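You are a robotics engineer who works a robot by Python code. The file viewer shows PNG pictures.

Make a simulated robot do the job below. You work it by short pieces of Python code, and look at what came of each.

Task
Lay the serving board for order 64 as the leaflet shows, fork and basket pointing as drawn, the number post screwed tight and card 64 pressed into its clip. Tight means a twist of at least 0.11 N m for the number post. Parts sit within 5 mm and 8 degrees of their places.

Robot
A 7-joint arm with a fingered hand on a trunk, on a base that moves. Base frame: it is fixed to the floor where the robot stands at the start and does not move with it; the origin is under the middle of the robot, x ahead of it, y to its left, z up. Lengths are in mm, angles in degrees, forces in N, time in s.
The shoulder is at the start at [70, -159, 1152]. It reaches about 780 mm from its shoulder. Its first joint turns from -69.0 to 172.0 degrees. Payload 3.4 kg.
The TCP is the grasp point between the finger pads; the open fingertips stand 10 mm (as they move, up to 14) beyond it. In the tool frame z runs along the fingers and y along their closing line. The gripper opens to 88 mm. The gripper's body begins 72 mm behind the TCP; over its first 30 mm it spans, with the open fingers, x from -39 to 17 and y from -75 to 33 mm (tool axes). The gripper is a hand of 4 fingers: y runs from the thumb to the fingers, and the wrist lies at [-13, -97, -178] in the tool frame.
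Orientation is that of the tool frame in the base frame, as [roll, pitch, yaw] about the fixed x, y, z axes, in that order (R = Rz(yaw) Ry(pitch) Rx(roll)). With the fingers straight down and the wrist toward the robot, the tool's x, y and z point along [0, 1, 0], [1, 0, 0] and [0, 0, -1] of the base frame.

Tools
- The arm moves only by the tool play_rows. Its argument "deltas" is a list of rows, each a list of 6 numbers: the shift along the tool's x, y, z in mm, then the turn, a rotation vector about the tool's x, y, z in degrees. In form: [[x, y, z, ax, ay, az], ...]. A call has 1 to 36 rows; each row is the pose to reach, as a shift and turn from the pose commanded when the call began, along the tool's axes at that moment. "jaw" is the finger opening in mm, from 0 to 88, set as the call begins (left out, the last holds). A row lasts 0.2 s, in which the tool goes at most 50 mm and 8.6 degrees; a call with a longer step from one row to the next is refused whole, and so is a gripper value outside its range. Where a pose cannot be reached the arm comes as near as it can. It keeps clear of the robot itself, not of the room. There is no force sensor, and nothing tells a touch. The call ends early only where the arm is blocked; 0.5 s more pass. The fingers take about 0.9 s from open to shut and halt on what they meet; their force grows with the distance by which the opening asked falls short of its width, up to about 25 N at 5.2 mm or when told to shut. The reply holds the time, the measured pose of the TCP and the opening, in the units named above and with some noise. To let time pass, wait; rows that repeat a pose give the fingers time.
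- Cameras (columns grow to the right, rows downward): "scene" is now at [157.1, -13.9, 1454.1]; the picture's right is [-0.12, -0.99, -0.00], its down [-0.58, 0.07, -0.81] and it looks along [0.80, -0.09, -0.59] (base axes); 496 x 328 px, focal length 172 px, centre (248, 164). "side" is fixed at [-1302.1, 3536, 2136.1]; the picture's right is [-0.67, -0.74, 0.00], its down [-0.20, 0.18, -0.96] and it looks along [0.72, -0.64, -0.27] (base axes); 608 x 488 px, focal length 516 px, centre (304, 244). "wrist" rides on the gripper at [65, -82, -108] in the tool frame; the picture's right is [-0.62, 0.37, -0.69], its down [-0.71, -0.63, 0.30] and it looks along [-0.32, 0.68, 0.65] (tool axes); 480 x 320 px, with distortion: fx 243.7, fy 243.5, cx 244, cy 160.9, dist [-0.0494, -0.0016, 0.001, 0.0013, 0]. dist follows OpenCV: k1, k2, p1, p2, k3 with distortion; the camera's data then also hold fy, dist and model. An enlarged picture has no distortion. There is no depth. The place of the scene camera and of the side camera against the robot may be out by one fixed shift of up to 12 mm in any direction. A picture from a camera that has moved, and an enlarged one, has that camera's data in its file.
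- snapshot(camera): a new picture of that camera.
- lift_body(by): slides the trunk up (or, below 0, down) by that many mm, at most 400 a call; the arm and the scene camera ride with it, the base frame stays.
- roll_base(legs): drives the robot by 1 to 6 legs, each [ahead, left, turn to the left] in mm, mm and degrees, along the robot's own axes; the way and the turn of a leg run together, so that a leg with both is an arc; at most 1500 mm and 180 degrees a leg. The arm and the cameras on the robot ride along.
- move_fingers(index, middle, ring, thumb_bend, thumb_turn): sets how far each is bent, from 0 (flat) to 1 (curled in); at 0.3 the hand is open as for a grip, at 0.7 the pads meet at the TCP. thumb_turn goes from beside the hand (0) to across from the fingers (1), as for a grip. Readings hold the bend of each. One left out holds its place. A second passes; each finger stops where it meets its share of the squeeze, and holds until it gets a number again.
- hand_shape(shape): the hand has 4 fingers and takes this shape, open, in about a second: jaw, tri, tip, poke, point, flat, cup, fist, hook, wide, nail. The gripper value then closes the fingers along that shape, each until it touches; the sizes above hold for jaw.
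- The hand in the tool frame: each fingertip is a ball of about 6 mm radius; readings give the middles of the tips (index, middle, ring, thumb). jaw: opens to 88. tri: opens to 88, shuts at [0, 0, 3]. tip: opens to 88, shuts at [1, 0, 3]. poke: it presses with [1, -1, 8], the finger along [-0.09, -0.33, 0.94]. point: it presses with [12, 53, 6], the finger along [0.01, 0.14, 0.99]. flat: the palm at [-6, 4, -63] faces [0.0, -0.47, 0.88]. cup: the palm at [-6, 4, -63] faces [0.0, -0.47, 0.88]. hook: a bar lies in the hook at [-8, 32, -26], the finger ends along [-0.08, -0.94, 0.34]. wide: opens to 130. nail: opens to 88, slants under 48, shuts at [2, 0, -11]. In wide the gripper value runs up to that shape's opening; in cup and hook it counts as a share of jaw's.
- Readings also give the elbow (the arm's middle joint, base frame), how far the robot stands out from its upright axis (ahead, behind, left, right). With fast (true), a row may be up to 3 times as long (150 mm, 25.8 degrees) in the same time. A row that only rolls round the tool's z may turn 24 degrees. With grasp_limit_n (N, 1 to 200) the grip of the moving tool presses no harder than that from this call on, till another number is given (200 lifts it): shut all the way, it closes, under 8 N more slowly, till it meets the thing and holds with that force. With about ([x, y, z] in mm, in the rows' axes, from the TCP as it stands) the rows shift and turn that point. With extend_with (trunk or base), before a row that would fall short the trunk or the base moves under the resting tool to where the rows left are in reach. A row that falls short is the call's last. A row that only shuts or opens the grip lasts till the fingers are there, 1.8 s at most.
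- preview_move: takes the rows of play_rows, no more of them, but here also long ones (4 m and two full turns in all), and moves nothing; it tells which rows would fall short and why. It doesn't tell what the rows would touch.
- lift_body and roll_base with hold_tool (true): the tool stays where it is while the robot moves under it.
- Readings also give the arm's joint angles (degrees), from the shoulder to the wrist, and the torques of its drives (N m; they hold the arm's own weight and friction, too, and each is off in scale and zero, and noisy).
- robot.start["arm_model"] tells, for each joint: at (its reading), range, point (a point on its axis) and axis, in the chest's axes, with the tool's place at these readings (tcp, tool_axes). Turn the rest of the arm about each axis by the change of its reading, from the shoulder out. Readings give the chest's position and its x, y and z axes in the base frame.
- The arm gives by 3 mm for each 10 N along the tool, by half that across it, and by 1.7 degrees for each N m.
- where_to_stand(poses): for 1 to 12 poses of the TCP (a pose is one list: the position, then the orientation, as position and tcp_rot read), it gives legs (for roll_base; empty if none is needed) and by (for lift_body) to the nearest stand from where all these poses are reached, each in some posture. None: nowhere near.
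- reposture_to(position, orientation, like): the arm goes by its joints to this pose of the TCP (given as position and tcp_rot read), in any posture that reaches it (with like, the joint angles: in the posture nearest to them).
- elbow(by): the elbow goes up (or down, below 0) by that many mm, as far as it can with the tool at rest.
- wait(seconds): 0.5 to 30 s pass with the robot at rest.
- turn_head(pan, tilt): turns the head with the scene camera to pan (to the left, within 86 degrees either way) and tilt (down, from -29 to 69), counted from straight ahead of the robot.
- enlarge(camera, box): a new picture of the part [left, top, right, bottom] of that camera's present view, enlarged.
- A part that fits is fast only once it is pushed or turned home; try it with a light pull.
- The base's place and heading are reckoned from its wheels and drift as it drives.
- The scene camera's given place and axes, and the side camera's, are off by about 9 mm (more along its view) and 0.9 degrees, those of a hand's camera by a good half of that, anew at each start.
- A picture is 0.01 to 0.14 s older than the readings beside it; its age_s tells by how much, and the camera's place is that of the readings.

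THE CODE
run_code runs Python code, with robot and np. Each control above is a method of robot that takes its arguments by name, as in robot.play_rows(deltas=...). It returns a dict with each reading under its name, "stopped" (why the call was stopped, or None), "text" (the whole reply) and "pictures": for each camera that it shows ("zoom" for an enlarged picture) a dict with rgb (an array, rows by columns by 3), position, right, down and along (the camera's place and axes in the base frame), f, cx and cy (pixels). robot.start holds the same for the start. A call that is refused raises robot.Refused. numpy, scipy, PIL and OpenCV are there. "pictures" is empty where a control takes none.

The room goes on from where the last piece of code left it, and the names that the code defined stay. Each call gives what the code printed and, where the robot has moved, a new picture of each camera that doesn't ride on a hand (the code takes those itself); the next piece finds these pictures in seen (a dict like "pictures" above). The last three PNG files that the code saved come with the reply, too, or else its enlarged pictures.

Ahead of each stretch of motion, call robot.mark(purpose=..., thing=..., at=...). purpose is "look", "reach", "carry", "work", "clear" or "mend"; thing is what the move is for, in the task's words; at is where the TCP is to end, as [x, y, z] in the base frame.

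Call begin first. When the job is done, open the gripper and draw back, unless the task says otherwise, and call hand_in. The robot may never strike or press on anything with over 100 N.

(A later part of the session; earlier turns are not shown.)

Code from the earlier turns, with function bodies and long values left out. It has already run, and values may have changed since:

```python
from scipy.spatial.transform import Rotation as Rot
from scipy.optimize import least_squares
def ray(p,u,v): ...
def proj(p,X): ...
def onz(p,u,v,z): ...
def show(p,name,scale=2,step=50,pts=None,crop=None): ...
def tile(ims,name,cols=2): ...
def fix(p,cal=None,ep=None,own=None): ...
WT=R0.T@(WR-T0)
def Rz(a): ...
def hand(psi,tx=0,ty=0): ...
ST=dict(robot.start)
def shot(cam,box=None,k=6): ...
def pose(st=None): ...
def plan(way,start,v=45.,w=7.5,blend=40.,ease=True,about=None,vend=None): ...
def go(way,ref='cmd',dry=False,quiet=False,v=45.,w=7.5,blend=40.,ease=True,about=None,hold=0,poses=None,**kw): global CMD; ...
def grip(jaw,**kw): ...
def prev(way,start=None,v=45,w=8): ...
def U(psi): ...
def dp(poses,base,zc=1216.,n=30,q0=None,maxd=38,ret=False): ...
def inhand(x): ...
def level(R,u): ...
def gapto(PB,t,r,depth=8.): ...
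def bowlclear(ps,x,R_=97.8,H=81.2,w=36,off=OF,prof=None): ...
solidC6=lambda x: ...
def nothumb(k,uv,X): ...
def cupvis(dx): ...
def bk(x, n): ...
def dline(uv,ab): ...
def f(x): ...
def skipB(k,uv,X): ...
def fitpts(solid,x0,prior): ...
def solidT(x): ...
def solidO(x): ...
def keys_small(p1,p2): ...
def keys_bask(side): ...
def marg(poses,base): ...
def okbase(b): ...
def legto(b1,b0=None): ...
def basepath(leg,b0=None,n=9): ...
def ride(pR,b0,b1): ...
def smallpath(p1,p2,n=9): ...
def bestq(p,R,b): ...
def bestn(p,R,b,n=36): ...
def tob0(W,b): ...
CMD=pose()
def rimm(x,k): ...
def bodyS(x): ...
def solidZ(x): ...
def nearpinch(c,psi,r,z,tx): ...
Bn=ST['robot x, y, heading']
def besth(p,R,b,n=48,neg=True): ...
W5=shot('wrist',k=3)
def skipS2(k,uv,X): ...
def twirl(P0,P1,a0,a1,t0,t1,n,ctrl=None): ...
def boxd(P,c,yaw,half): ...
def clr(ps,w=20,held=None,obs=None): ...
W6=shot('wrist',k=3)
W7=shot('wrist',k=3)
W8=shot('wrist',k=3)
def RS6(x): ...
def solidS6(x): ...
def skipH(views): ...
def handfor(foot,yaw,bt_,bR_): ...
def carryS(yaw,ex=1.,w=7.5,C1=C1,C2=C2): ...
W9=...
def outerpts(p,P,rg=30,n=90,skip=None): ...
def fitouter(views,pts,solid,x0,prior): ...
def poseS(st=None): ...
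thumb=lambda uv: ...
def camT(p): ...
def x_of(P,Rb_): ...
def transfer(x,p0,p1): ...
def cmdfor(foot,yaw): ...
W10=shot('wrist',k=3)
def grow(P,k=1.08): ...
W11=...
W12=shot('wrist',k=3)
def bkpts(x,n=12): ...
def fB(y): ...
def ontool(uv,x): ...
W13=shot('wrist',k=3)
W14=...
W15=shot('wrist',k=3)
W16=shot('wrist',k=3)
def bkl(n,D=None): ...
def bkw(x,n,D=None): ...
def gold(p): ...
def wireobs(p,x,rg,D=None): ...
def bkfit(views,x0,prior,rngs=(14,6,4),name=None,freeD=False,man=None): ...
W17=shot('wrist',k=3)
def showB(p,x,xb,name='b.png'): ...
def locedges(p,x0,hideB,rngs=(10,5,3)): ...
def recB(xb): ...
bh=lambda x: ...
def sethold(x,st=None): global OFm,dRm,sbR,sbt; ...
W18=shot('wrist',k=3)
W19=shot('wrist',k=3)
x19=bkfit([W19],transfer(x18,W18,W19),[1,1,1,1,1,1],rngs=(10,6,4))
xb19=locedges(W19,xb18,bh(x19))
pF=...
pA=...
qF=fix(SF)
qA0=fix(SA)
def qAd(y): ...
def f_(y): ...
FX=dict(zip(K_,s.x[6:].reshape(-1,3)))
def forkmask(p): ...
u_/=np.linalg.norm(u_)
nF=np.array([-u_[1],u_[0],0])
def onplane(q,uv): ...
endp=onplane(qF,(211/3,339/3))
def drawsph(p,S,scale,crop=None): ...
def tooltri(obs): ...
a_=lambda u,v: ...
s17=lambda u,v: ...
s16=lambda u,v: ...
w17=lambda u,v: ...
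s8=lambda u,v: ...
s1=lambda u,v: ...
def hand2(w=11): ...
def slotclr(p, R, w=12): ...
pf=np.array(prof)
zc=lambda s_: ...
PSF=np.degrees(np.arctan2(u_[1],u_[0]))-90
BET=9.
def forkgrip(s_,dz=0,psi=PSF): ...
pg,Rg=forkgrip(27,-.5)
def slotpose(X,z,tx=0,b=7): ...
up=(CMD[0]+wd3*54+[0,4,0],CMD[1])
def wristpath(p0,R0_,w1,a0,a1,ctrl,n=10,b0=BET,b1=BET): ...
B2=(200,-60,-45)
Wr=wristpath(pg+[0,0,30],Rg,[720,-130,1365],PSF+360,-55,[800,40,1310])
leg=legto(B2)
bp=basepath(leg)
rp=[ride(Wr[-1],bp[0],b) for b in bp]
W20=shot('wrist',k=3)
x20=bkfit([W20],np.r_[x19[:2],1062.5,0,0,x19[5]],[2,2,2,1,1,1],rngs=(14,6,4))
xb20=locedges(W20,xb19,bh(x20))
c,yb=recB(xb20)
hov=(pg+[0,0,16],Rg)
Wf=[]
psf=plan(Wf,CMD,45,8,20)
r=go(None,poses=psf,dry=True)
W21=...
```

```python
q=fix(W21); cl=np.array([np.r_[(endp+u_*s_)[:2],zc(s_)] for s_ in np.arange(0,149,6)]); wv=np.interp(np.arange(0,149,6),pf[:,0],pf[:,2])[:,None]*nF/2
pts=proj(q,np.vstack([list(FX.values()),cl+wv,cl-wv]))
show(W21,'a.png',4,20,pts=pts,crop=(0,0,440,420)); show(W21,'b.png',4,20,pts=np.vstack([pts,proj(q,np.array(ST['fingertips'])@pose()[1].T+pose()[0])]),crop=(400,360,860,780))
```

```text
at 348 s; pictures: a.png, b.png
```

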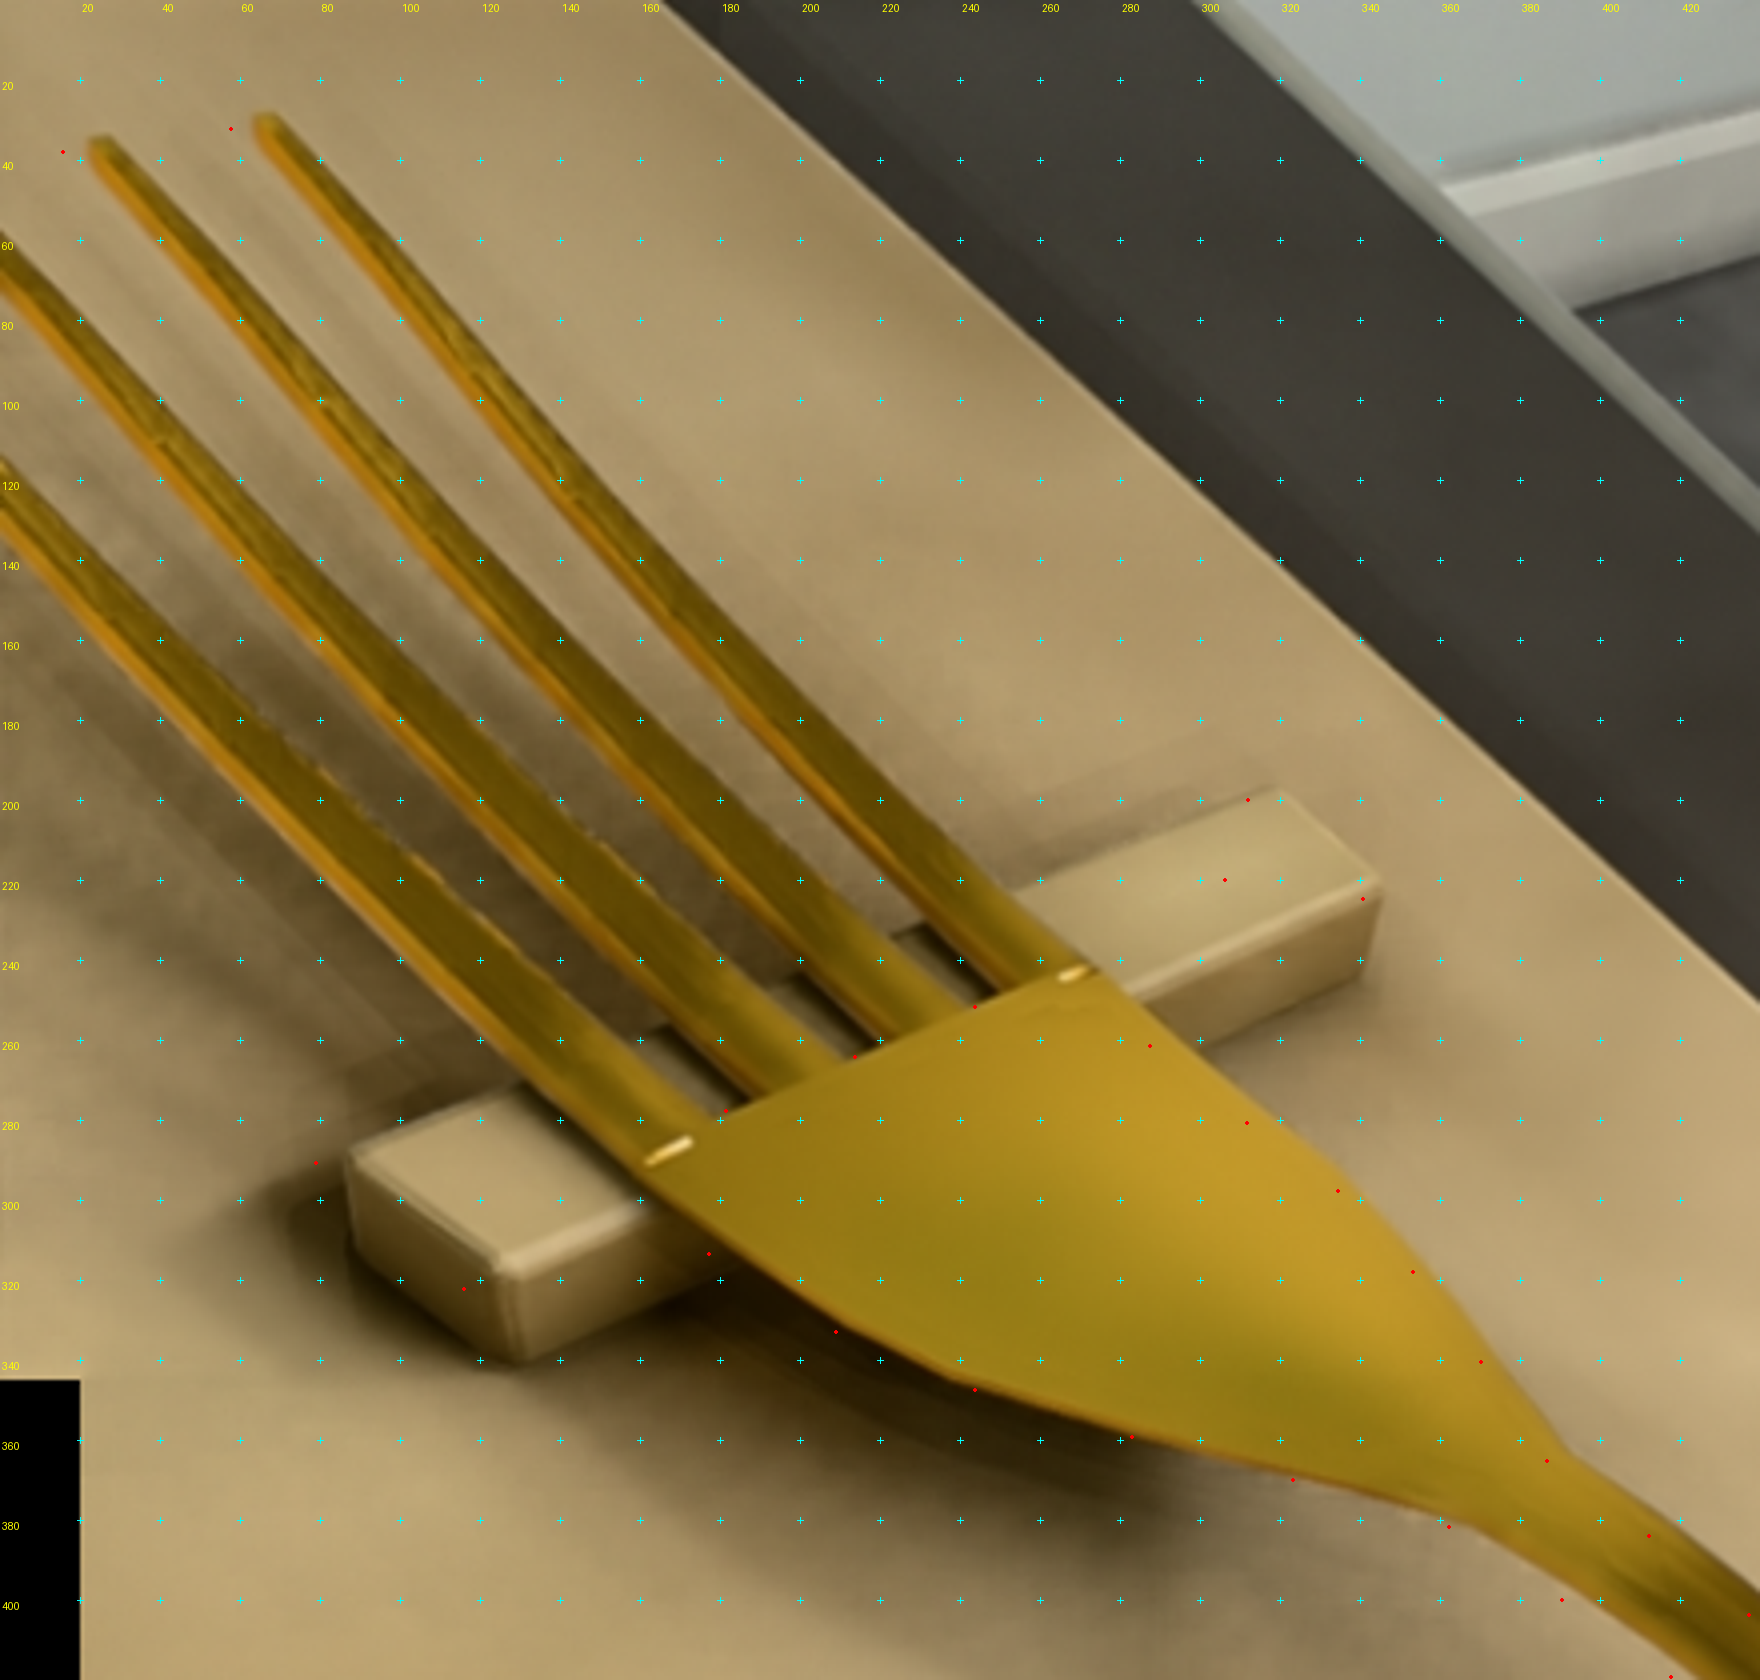

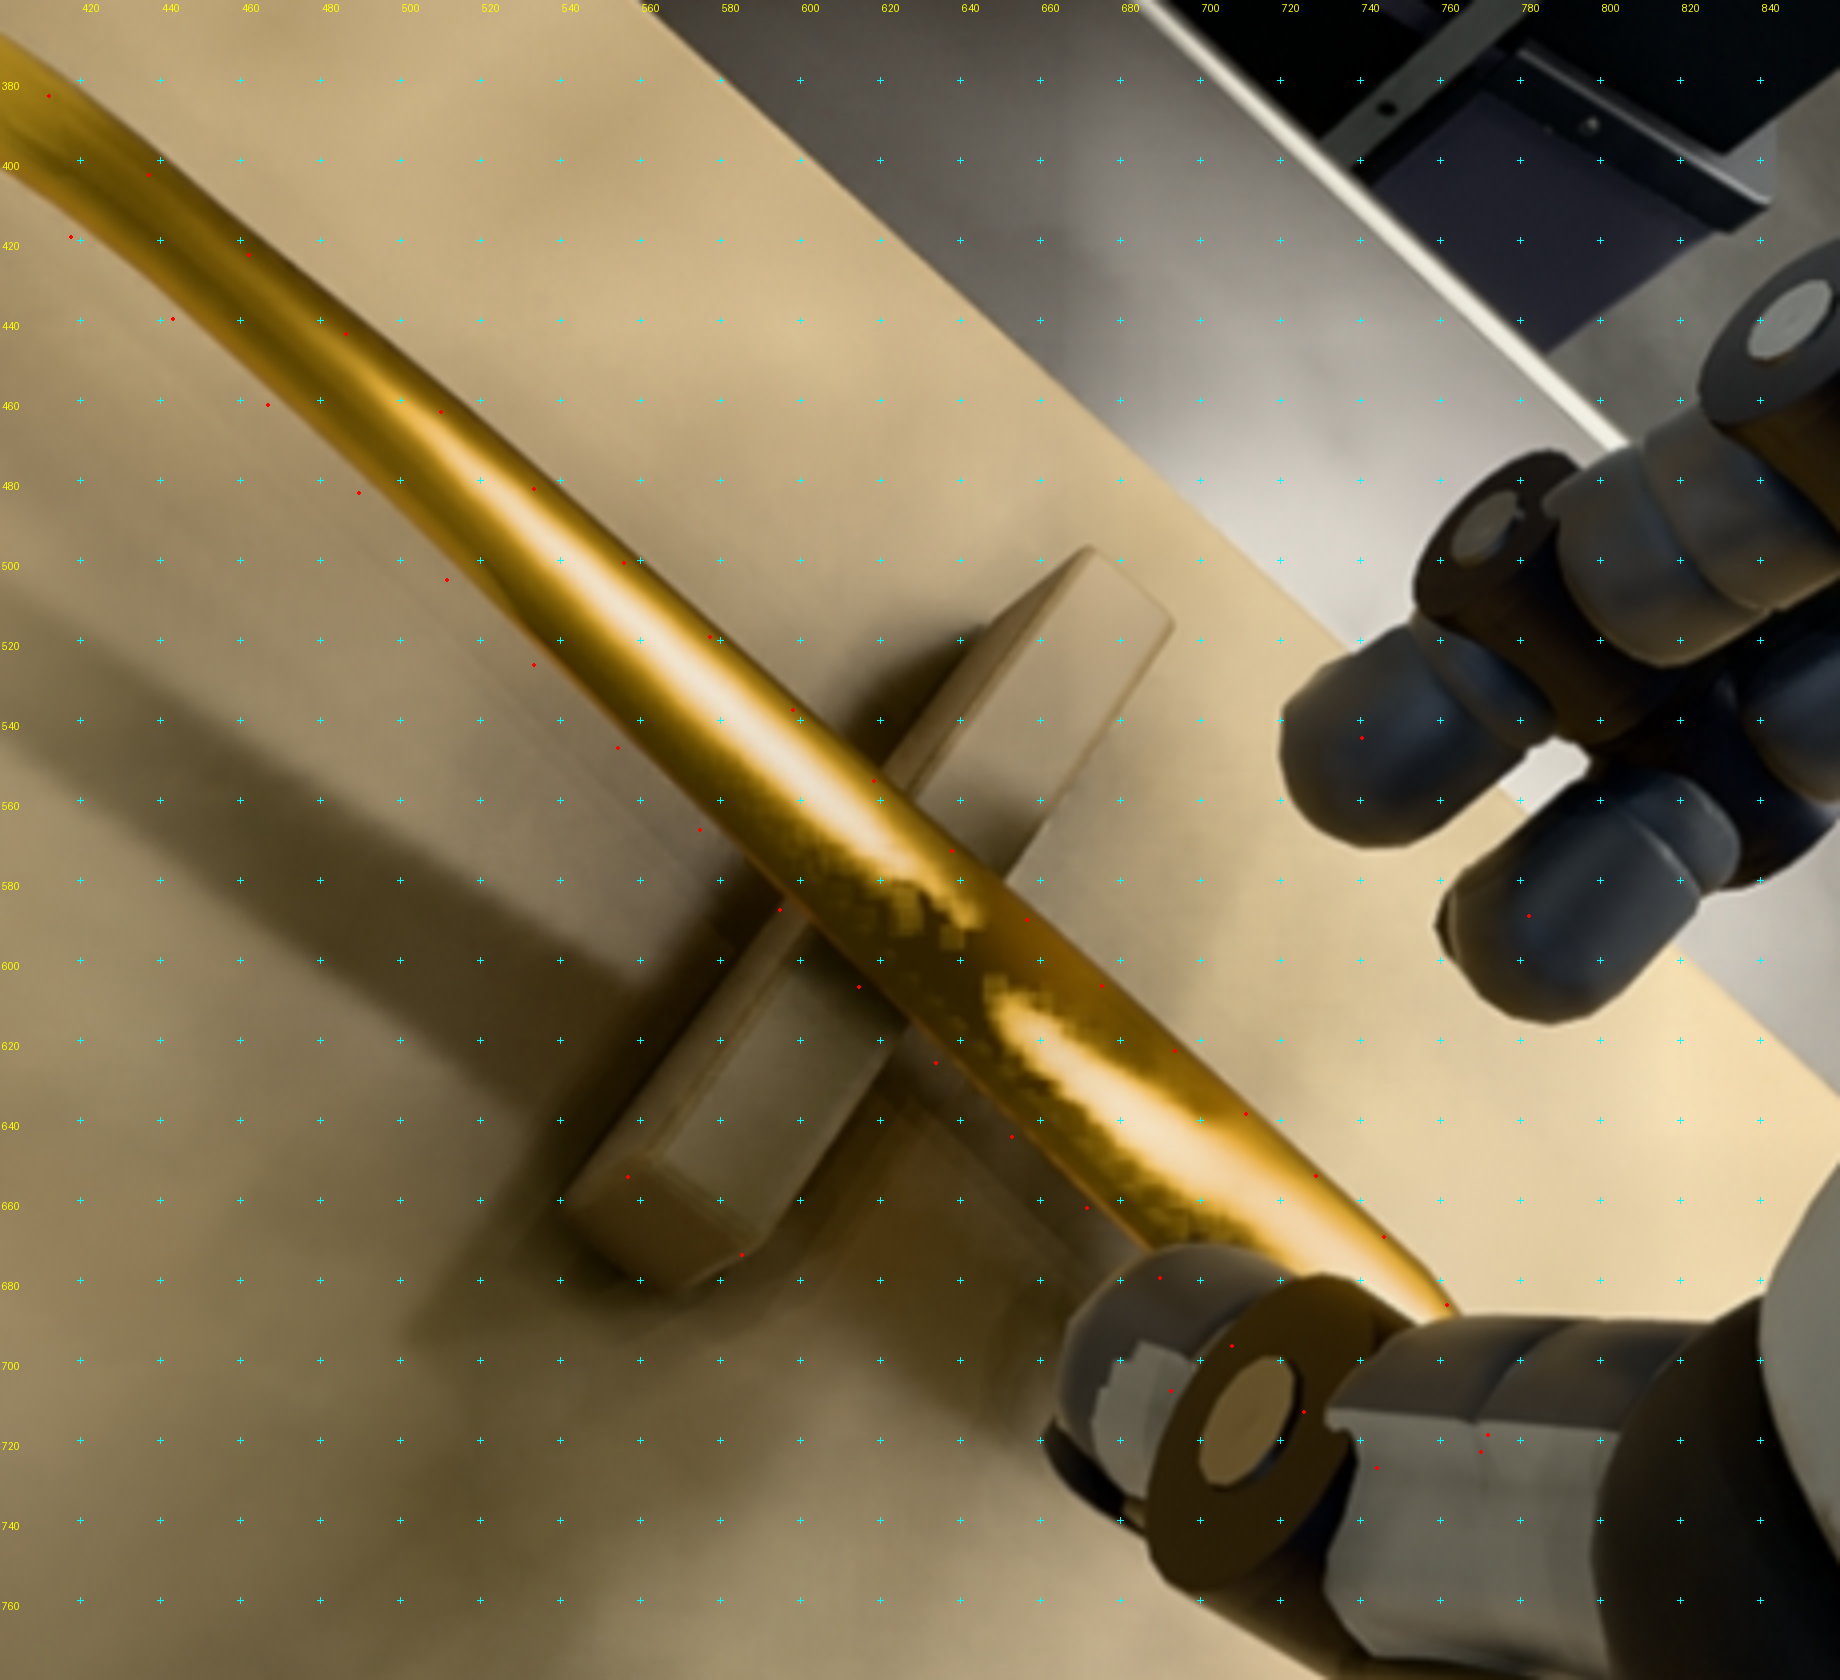

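```python
pW={k:np.array(v)/4 for k,v in dict(t4=(262,118),t3=(97,142),g3=(985,1005),g2=(866,1054),g1=(738,1107),r2FR=(1281,788),r2FL=(1384,884),r2BR=(347,1157),r2BL=(505,1275),r2FLb=(1360,978)).items()}
pW.update({k:np.array(v)/4+[400,360] for k,v in dict(r1BR=(652,1157),r1BL=(765,1240),r1FR=(1090,545),r1FL=(1175,625)).items()})
pF.update({k:np.array(v)/3 for k,v in dict(r1FL=(531,553),r1FR=(587,553),r2FLb=(1288,626)).items()}); K_=list(pF); qW0=fix(W21)
def qd(q0,y):
    q=dict(q0); Rd=Rot.from_rotvec(np.radians(y[3:6])).as_matrix(); q['position']=q0['position']+y[:3]
    for k in('right','down','along'): q[k]=Rd@q0[k]
    return q
X0=np.array([FX[k] if k in FX else onz(qF,*pF[k],1068) for k in K_])
def f_(y):
    X=dict(zip(K_,y[12:].reshape(-1,3))); r=[]
    for q,o,w in((qd(qF,np.r_[y[6:9],0,0,0]),pF,1.),(qd(qA0,y[:6]),pA,1.),(qd(qW0,np.r_[0,0,0,y[9:12]]),pW,.5)): r+=list(w*(proj(q,np.array([X[k] for k in o]))-list(o.values())).ravel())
    return np.r_[r,y[:3]/[4,4,3],y[3:6]/[.1,.1,.4],y[6:9]/3,y[9:12]/.15]
s=least_squares(f_,np.r_[np.zeros(12),X0.ravel()],loss='soft_l1'); FX2=dict(zip(K_,s.x[12:].reshape(-1,3))); print(s.x[:12],np.abs(s.fun).max()); print({k:v.round(1) for k,v in FX2.items()})
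qF2=qd(qF,np.r_[s.x[6:9],0,0,0]); qW2=qd(qW0,np.r_[0,0,0,s.x[9:12]])
upW=np.array([(0,35),(250,232),(500,440),(750,655),(1000,878),(1250,1105),(1400,1245)])/4+[400,360]; loW=np.array([(0,170),(250,375),(500,602),(750,858),(1000,1108),(1140,1245)])/4+[400,360]
midW=[np.array([u,(np.interp(u,*upW.T)+np.interp(u,loW[:,0],loW[:,1]))/2]) for u in np.linspace(405,685,9)]
EF=np.array([(211,335,343),(240,303,378),(300,298,382),(400,300,379),(500,302,375),(600,303,370),(700,306,364),(760,309,361),(850,314,356),(920,318,355),(980,321,361),(1030,325,369),(1080,308,398)])/3
C3=[]
for uv in midW:
    o,d=ray(qW2,*uv); ts=np.linspace(120,220,2001); P_=o+ts[:,None]*d; w=proj(qF2,P_); e=w[:,1]-np.interp(w[:,0],EF[:,0],EF[:,1:].mean(1)); C3.append(P_[np.abs(e).argmin()])
C3=np.array(C3); tip2=np.mean([FX2[k] for k in('t1','t2','t3','t4')],0); al=np.vstack([C3,FX2['g2'],tip2]); m_=al[:,:2].mean(0); u2=np.r_[np.linalg.svd(al[:,:2]-m_)[2][0],0]; u2*=np.sign(u2@u_); n2=np.array([-u2[1],u2[0],0])
o,d=ray(qF2,211/3,339/3); end2=o+d*((np.r_[m_,0]-o)@n2)/(d@n2); print(end2,np.degrees(np.arctan2(u2[1],u2[0]))); print(np.c_[(al-end2)@u2,(al-end2)@n2,al[:,2]].round(1))
print('rest1',[( (FX2[k]-end2)@u2).round(1) for k in('r1BL','r1BR','r1FL','r1FR')])
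```

```text
[ 0.21 -2.29 -0.33 -0.02  0.01  0.38  0.06  0.17 -0.32 -0.01  0.    0.01] 1.6043248033829514
{'r1BL': array([ 699.2,  126.4, 1071.3]), 'r1BR': array([ 698.1,  119.5, 1071.1]), 'r2BL': array([ 680.1,   25.6, 1066.1]), 'r2BR': array([ 678.8,   18.5, 1066.1]), 'r2FL': array([ 631.9,   34.7, 1065.9]), 'r2FR': array([ 630.4,   27.5, 1065.7]), 'r2FRb': array([ 630.5,   27. , 1058.6]), 't1': array([ 663.8,  -14.4, 1078.8]), 't2': array([ 657.2,  -13.1, 1078.9]), 't3': array([ 650.5,  -11.8, 1079.1]), 't4': array([ 644. ,  -10.6, 1079.1]), 'g1': array([ 667.7,   26.8, 1068.4]), 'g2': array([ 661.3,   27.9, 1068.2]), 'g3': array([ 654.9,   29.1, 1068. ]), 'r1FL': array([ 651.1,  135.8, 1070. ]), 'r1FR': array([ 649.9,  128.4, 1070.5]), 'r2FLb': array([ 631.6,   34.4, 1058. ])}
[ 687.99  174.   1067.58] -100.36148225185757
[[ 108.    -0.  1075.9]
 [  99.7    0.1 1076.3]
 [  91.2    0.  1076.3]
 [  82.2   -0.  1075.8]
 [  72.7   -0.  1075. ]
 [  62.7    0.  1073.9]
 [  52.3    0.  1072.7]
 [  41.3   -0.  1071.3]
 [  29.9   -0.  1070. ]
 [ 148.5   -0.  1068.2]
 [ 189.6   -0.  1079. ]]
rest1 [np.float64(44.8), np.float64(51.8), np.float64(44.3), np.float64(51.7)]
at 348 s; pictures: none, as the robot has not moved
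```

```python
CO=np.mean([pose(p['st'])[1].T@(fix(p)['position']-pose(p['st'])[0]) for p in(W5,W6,W7,W8,W9,W10,W11,W12,W13,W14,W15,W16,W17,W18,W19,W20,W21)],0); print(CO)
def tcpin(p): P,R=pose(p['st']); return fix(p)['position']-R@CO,R
PSF=np.degrees(np.arctan2(u2[1],u2[0]))-90; BET=3.; sF=np.array([0,4,12.6,29.9,41.3,52.3,62.7,72.7,82.2,91.2,99.7,108,114.3,121.5,130.4,139.4,148.5,160,175,190]); zF=np.array([1067.5,1067.6,1068.4,1070,1071.3,1072.7,1073.9,1075,1075.8,1076.3,1076.3,1075.9,1074.7,1073.3,1070.8,1068.2,1067.2,1068.3,1072.5,1078.5]); wF=np.array([4,11,12.2,11.5,10.8,10,9,8.1,6.9,5.9,5.4,5.9,6.6,13.2,20.6,23.6,24,23.6,22.6,21.3])
Rg=hand(PSF,0,BET); cg=end2+27*u2; cg[2]=np.interp(27,sF,zF)-.3; pg=cg-2.7*Rg[:,2]
P,R=tcpin(W21); print(P,pg,P-CMD[0]); OFm=P-CMD[0]; dRm=R@CMD[1].T
go([(pg-OFm,dRm.T@Rg)],v=6,w=3); W22=shot('wrist',k=3)
q=fix(W22); cl=np.array([np.r_[(end2+u2*s_)[:2],z_] for s_,z_ in zip(sF,zF)]); wv=wF[:,None]*n2/2
print(tcpin(W22)[0]-pg); show(W22,'b.png',2.2,20,pts=proj(q,np.vstack([list(FX2.values()),cl+wv,cl-wv])),crop=(0,0,860,780))
```

```text
[  65.14  -79.07 -103.44]
[ 682.96  148.06 1087.25] [ 683.16  147.58 1072.13] [-0.5   0.37 -0.62]
{'time': 349.4, 'position': [683.3, 147.2, 1073.5], 'tcp_rot': [179.9, -3.1, -100.5], 'width': 26.6, 'bend': [0.58, 0.59, 0.95, 0.57, 1.0], 'fingertips': [[6.8, 19.6, 4.6], [-8.0, 18.7, 3.3], [-21.1, -6.3, -46.6], [0.2, -20.4, 1.9]], 'joint angles': [152.4, 8.7, 9.2, 113.1, 2.5, -75.1, -152.1], 'joint torques': [6.39, -0.58, 1.97, -2.4, 0.11, -0.22, -0.04], 'elbow': [586.3, 59.7, 1449.9], 'chest position': [335.9, 215.5, 1216.4], 'robot x, y, heading': [334.7, 216.6, 9.8]}
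meas-cmd [-0.36 -0.01  0.75] [-0.08  0.12 -0.  ]
[-0.52 -0.27  0.83]
at 349 s; pictures: scene, side, b.png
```

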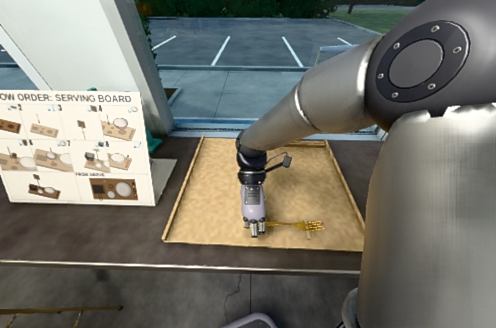

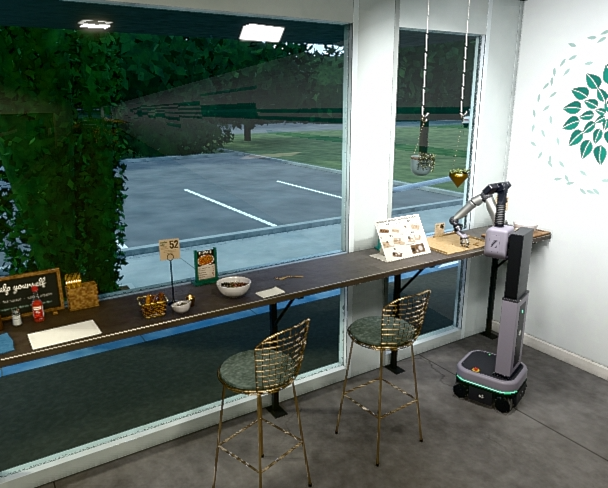

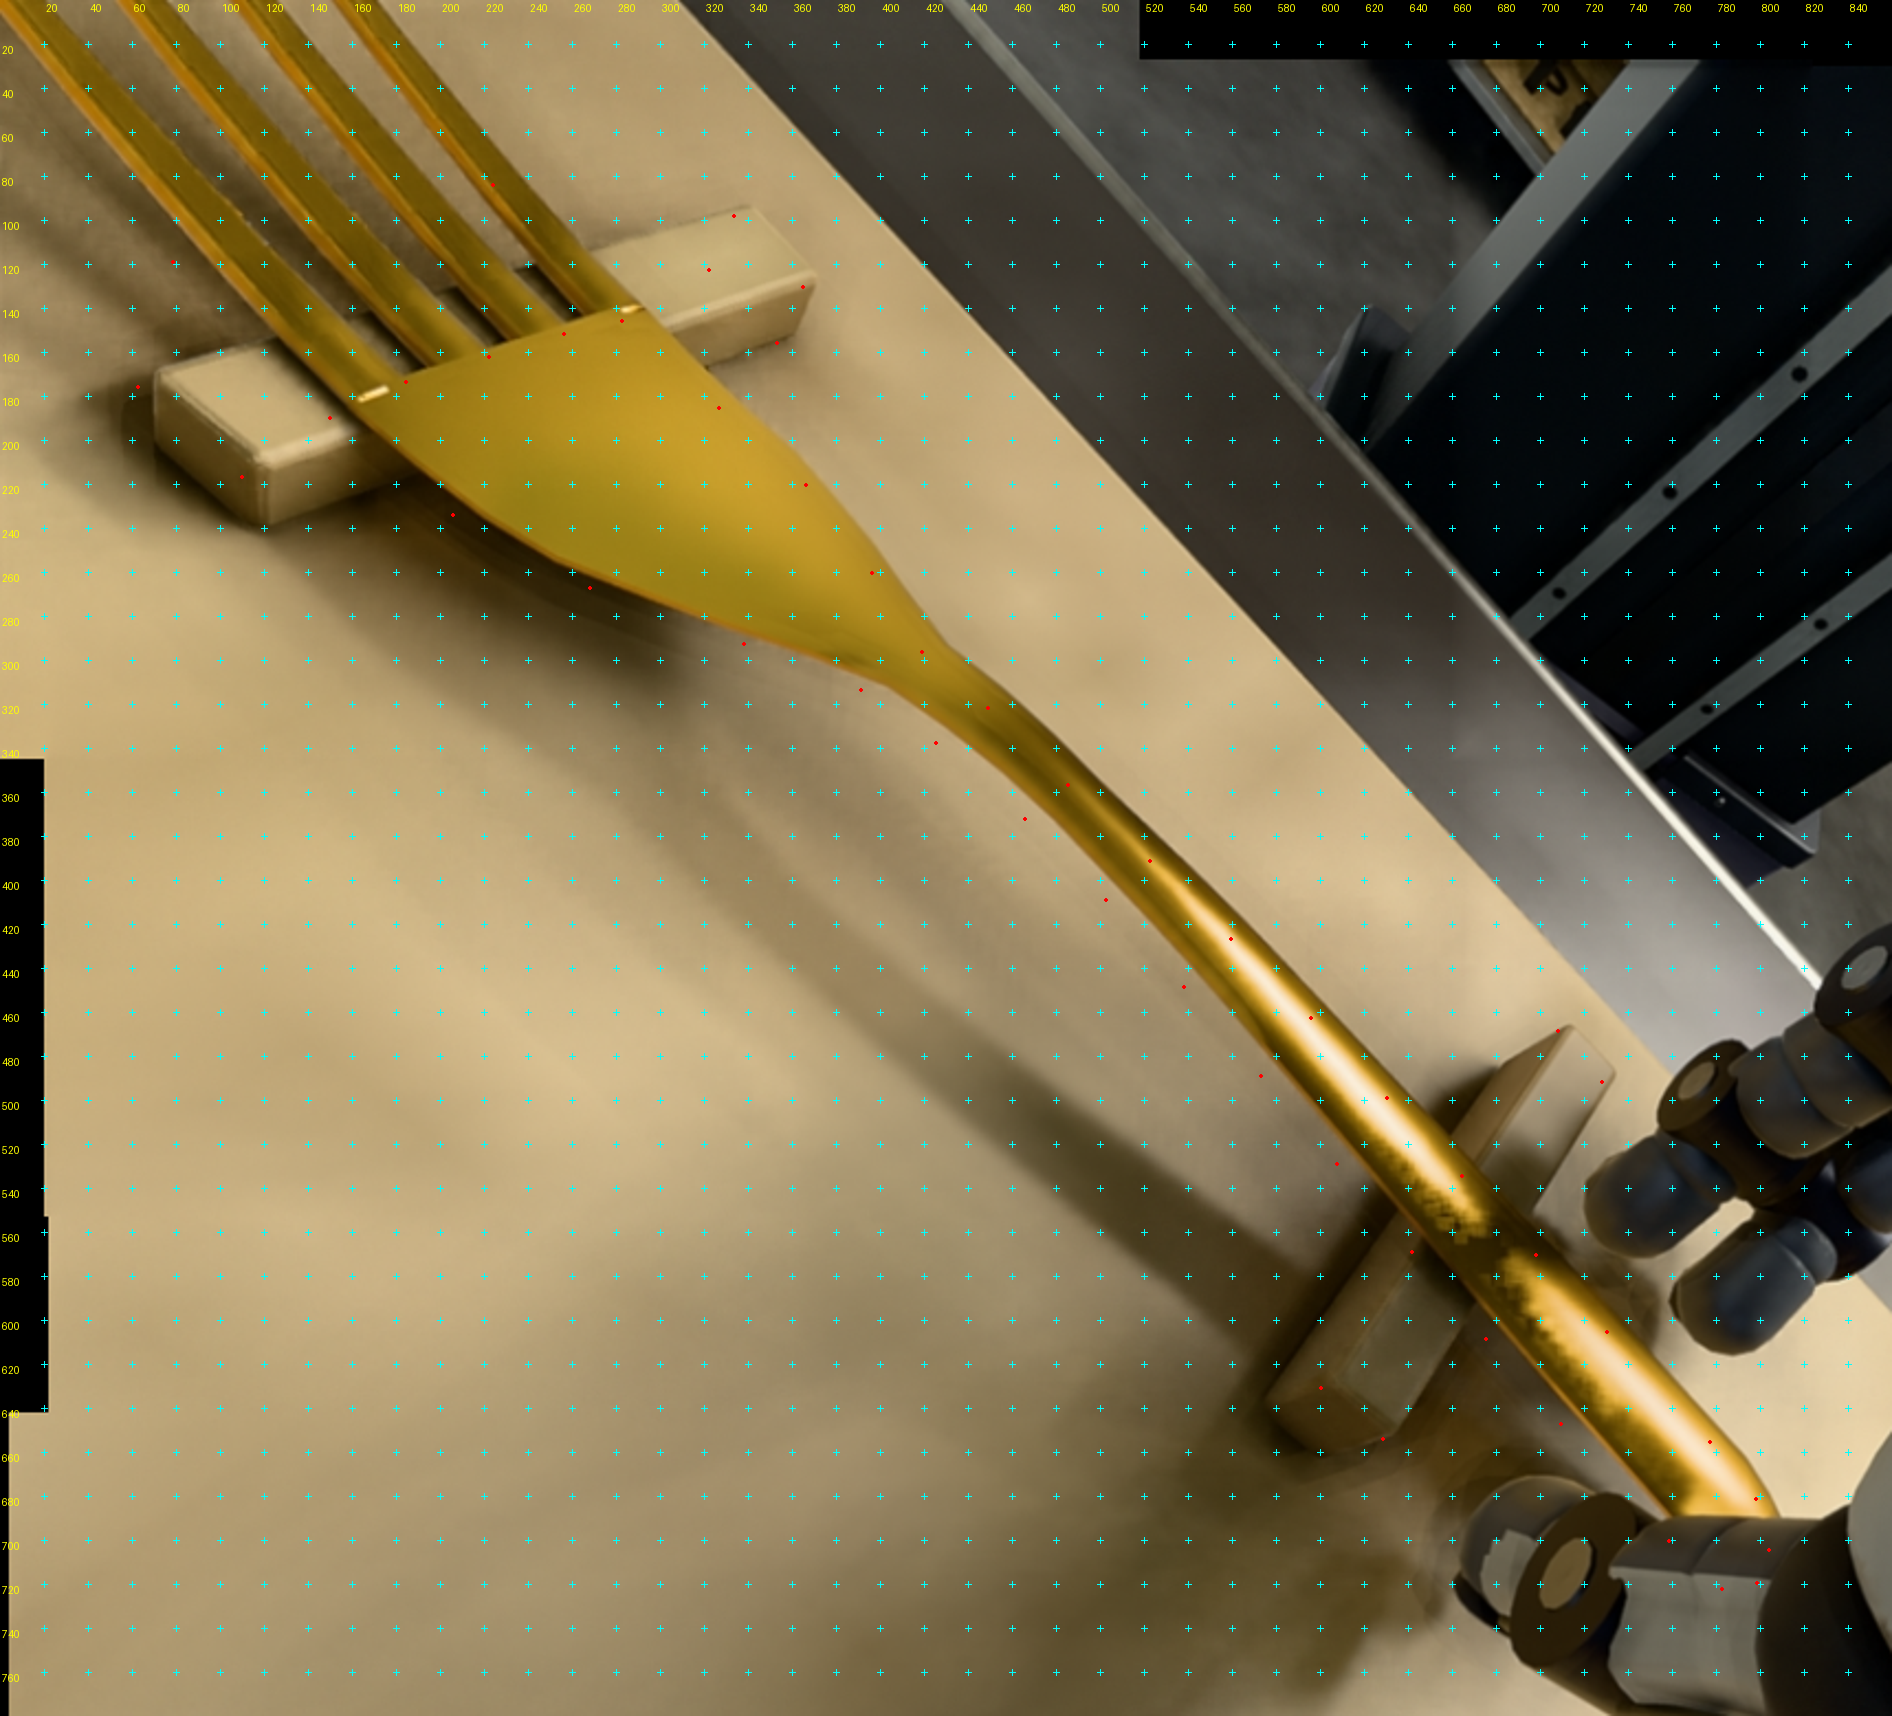

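```python
o22={k:np.array(v)/2.2 for k,v in dict(r2FR=(751,205),r2FL=(816,280),r2BR=(155,371),r2BL=(260,463),r2FLb=(792,336),g3=(572,326),g2=(497,350),g1=(417,375),r1FR=(1570,1024),r1FL=(1616,1074),r1BL=(1394,1431),r1BR=(1333,1376)).items()}
q0=fix(W22); s=least_squares(lambda y:np.r_[(proj(qd(q0,y),np.array([FX2[k] for k in o22]))-list(o22.values())).ravel(),y[3:]/.15],np.zeros(6),loss='soft_l1'); print(s.x,np.abs(s.fun).max())
P,R=tcpin(W22); P=P+s.x[:3]; d=P-pg; print('TCP-target',d,'lateral',d@n2)
q22=qd(q0,s.x)
for n,uv,x_ in(('index',(745,547),None),('middle',(785,591),None),('thumb',(693,700),None)):
    o,dd=ray(q22,*uv); o=R.T@(o-P); dd=R.T@dd; xx={'index':7.2,'middle':-7.6,'thumb':0}[n]; print(n,[(o+dd*(z-o[2])/dd[2]).round(1) for z in(2,3,4)])
```

```text
[ 0.71  0.12 -0.94 -0.15 -0.05  0.09] 2.8223529441294772
TCP-target [ 0.19 -0.15 -0.12] lateral 0.21074859839601195
index [array([ 7.5, 18.8,  2. ]), array([ 7. , 19.7,  3. ]), array([ 6.4, 20.7,  4. ])]
middle [array([-7.6, 18.8,  2. ]), array([-8.3, 19.8,  3. ]), array([-9. , 20.7,  4. ])]
thumb [array([  1.4, -18.4,   2. ]), array([  0.8, -17.9,   3. ]), array([  0.2, -17.3,   4. ])]
at 349 s; pictures: none, as the robot has not moved
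```

```python
grip(0,grasp_limit_n=7); W23=shot('wrist',k=3); S23=shot('scene',[225,170,345,250])
tile([show(W22,None,1.1,0,crop=(0,0,880,800)),show(W23,None,1.1,0,crop=(0,0,880,800))],'b.png',2); show(S23,'a.png',2.4,0)
```

```text
{'time': 350.9, 'position': [683.2, 147.3, 1073.3], 'tcp_rot': [179.9, -3.1, -100.4], 'width': 4.1, 'bend': [0.71, 0.71, 0.97, 0.75, 1.0], 'fingertips': [[6.6, 2.6, 2.0], [-7.8, 5.1, 2.2], [-21.5, -6.3, -48.9], [0.6, -2.5, 0.0]], 'joint angles': [152.5, 8.6, 9.2, 113.2, 2.5, -75.0, -152.1], 'joint torques': [6.62, -0.37, 1.76, -2.5, 0.16, -0.29, -0.01], 'elbow': [586.3, 59.7, 1449.9], 'chest position': [335.9, 215.4, 1216.4], 'robot x, y, heading': [334.7, 216.6, 9.8]}
meas-cmd [-0.46  0.09  0.55] [-0.08  0.12  0.1 ]
at 351 s; pictures: scene, side, b.png, a.png
```

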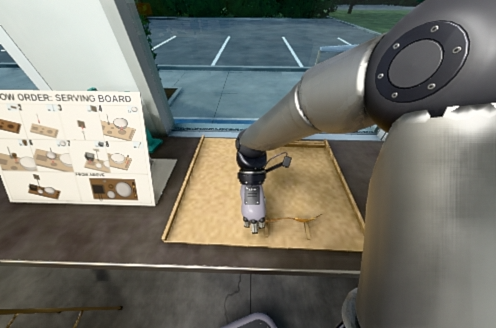

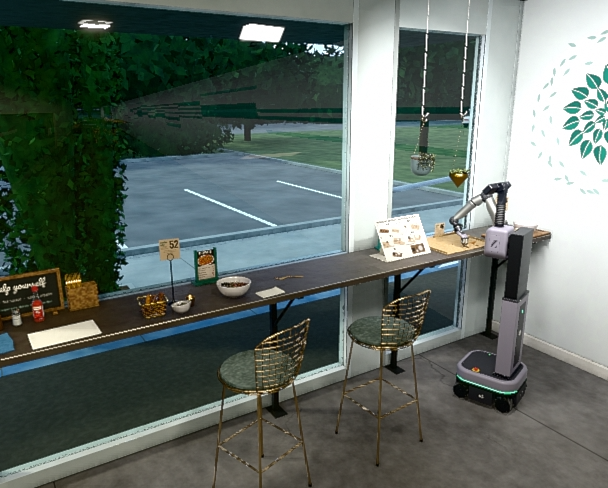

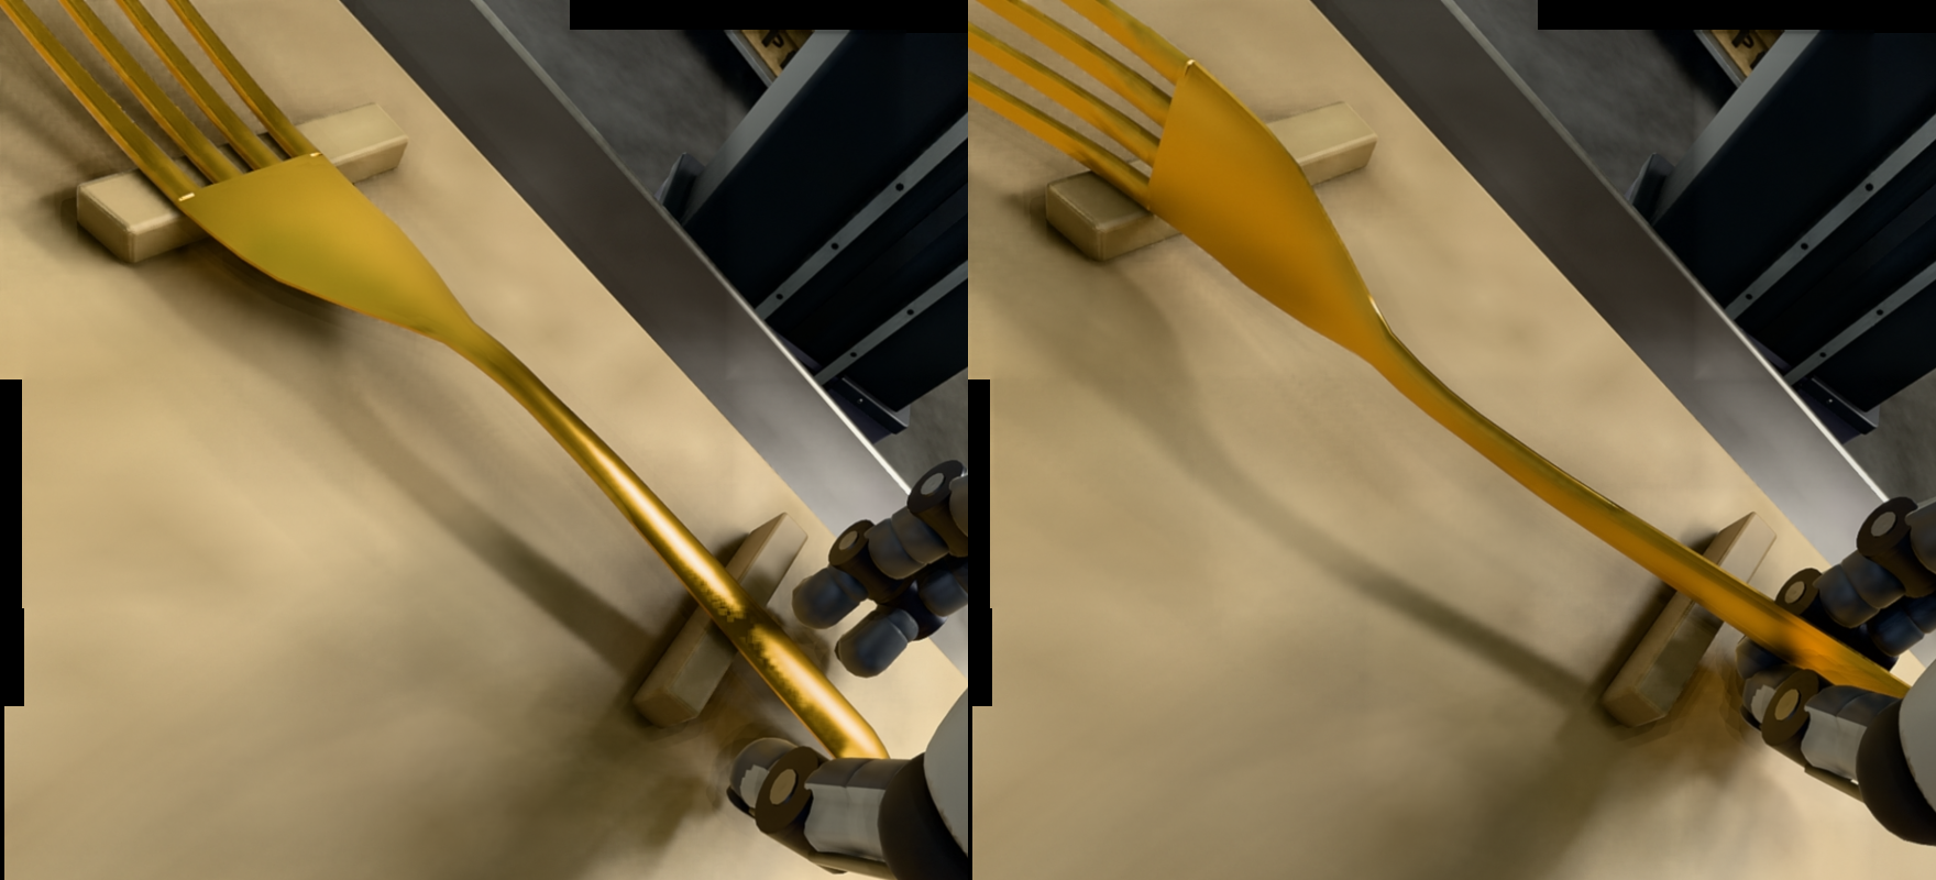

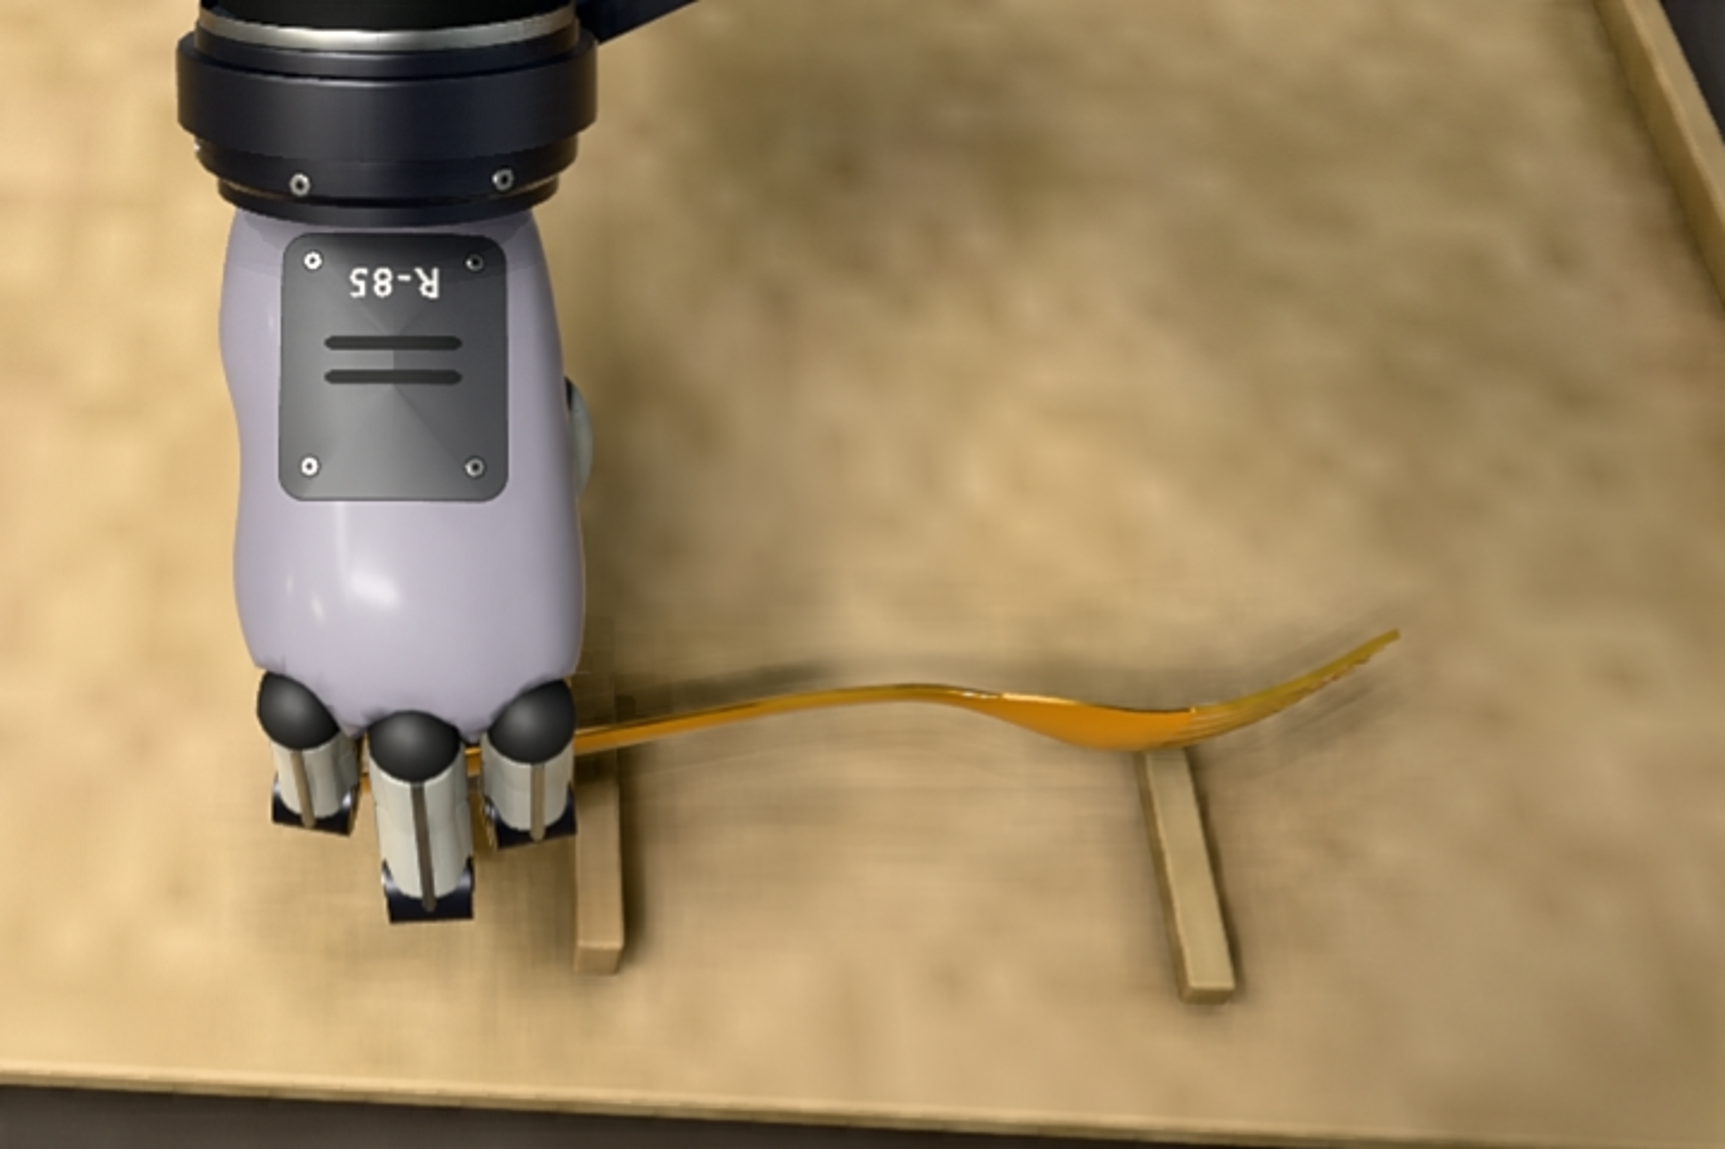

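```python
robot.mark(purpose='mend',thing='fork',at=[float(v) for v in CMD[0]+[0,0,20]+u2*30])
c0=CMD
go(None,poses=[(c0[0]+[0,0,-2.5],c0[1]),(c0[0]+[0,0,-3.5],c0[1]),(c0[0]+[0,0,-3.5],c0[1]),(c0[0]+[0,0,-1],c0[1]),(c0[0]+[0,0,9],c0[1]),(c0[0]+[0,0,18]+u2*8,c0[1]),(c0[0]+[0,0,22]+u2*24,c0[1]),(c0[0]+[0,0,23]+u2*32,c0[1])],jaw=28)
W24=shot('wrist',k=3); S24=shot('scene',[225,170,345,250]); show(W24,'b.png',1.25,100); show(S24,'a.png',2.4,20)
```

```text
{'time': 353.0, 'position': [678.8, 116.3, 1095.9], 'tcp_rot': [179.8, -3.0, -100.5], 'width': 27.2, 'bend': [0.58, 0.58, 0.95, 0.58, 1.0], 'fingertips': [[7.3, 20.4, 3.3], [-7.2, 19.7, 3.0], [-21.2, -5.7, -46.8], [-0.2, -21.3, 1.6]], 'joint angles': [157.6, 15.2, 7.5, 115.1, -3.4, -79.1, -150.5], 'joint torques': [6.54, -1.41, 1.89, -2.31, 0.07, -0.34, -0.07], 'elbow': [569.7, 25.3, 1456.6], 'chest position': [335.8, 215.1, 1216.3], 'robot x, y, heading': [334.7, 216.6, 9.8]}
meas-cmd [0.89 0.57 0.15] [ 0.04  0.2  -0.01]
at 353 s; pictures: scene, side, b.png, a.png
```

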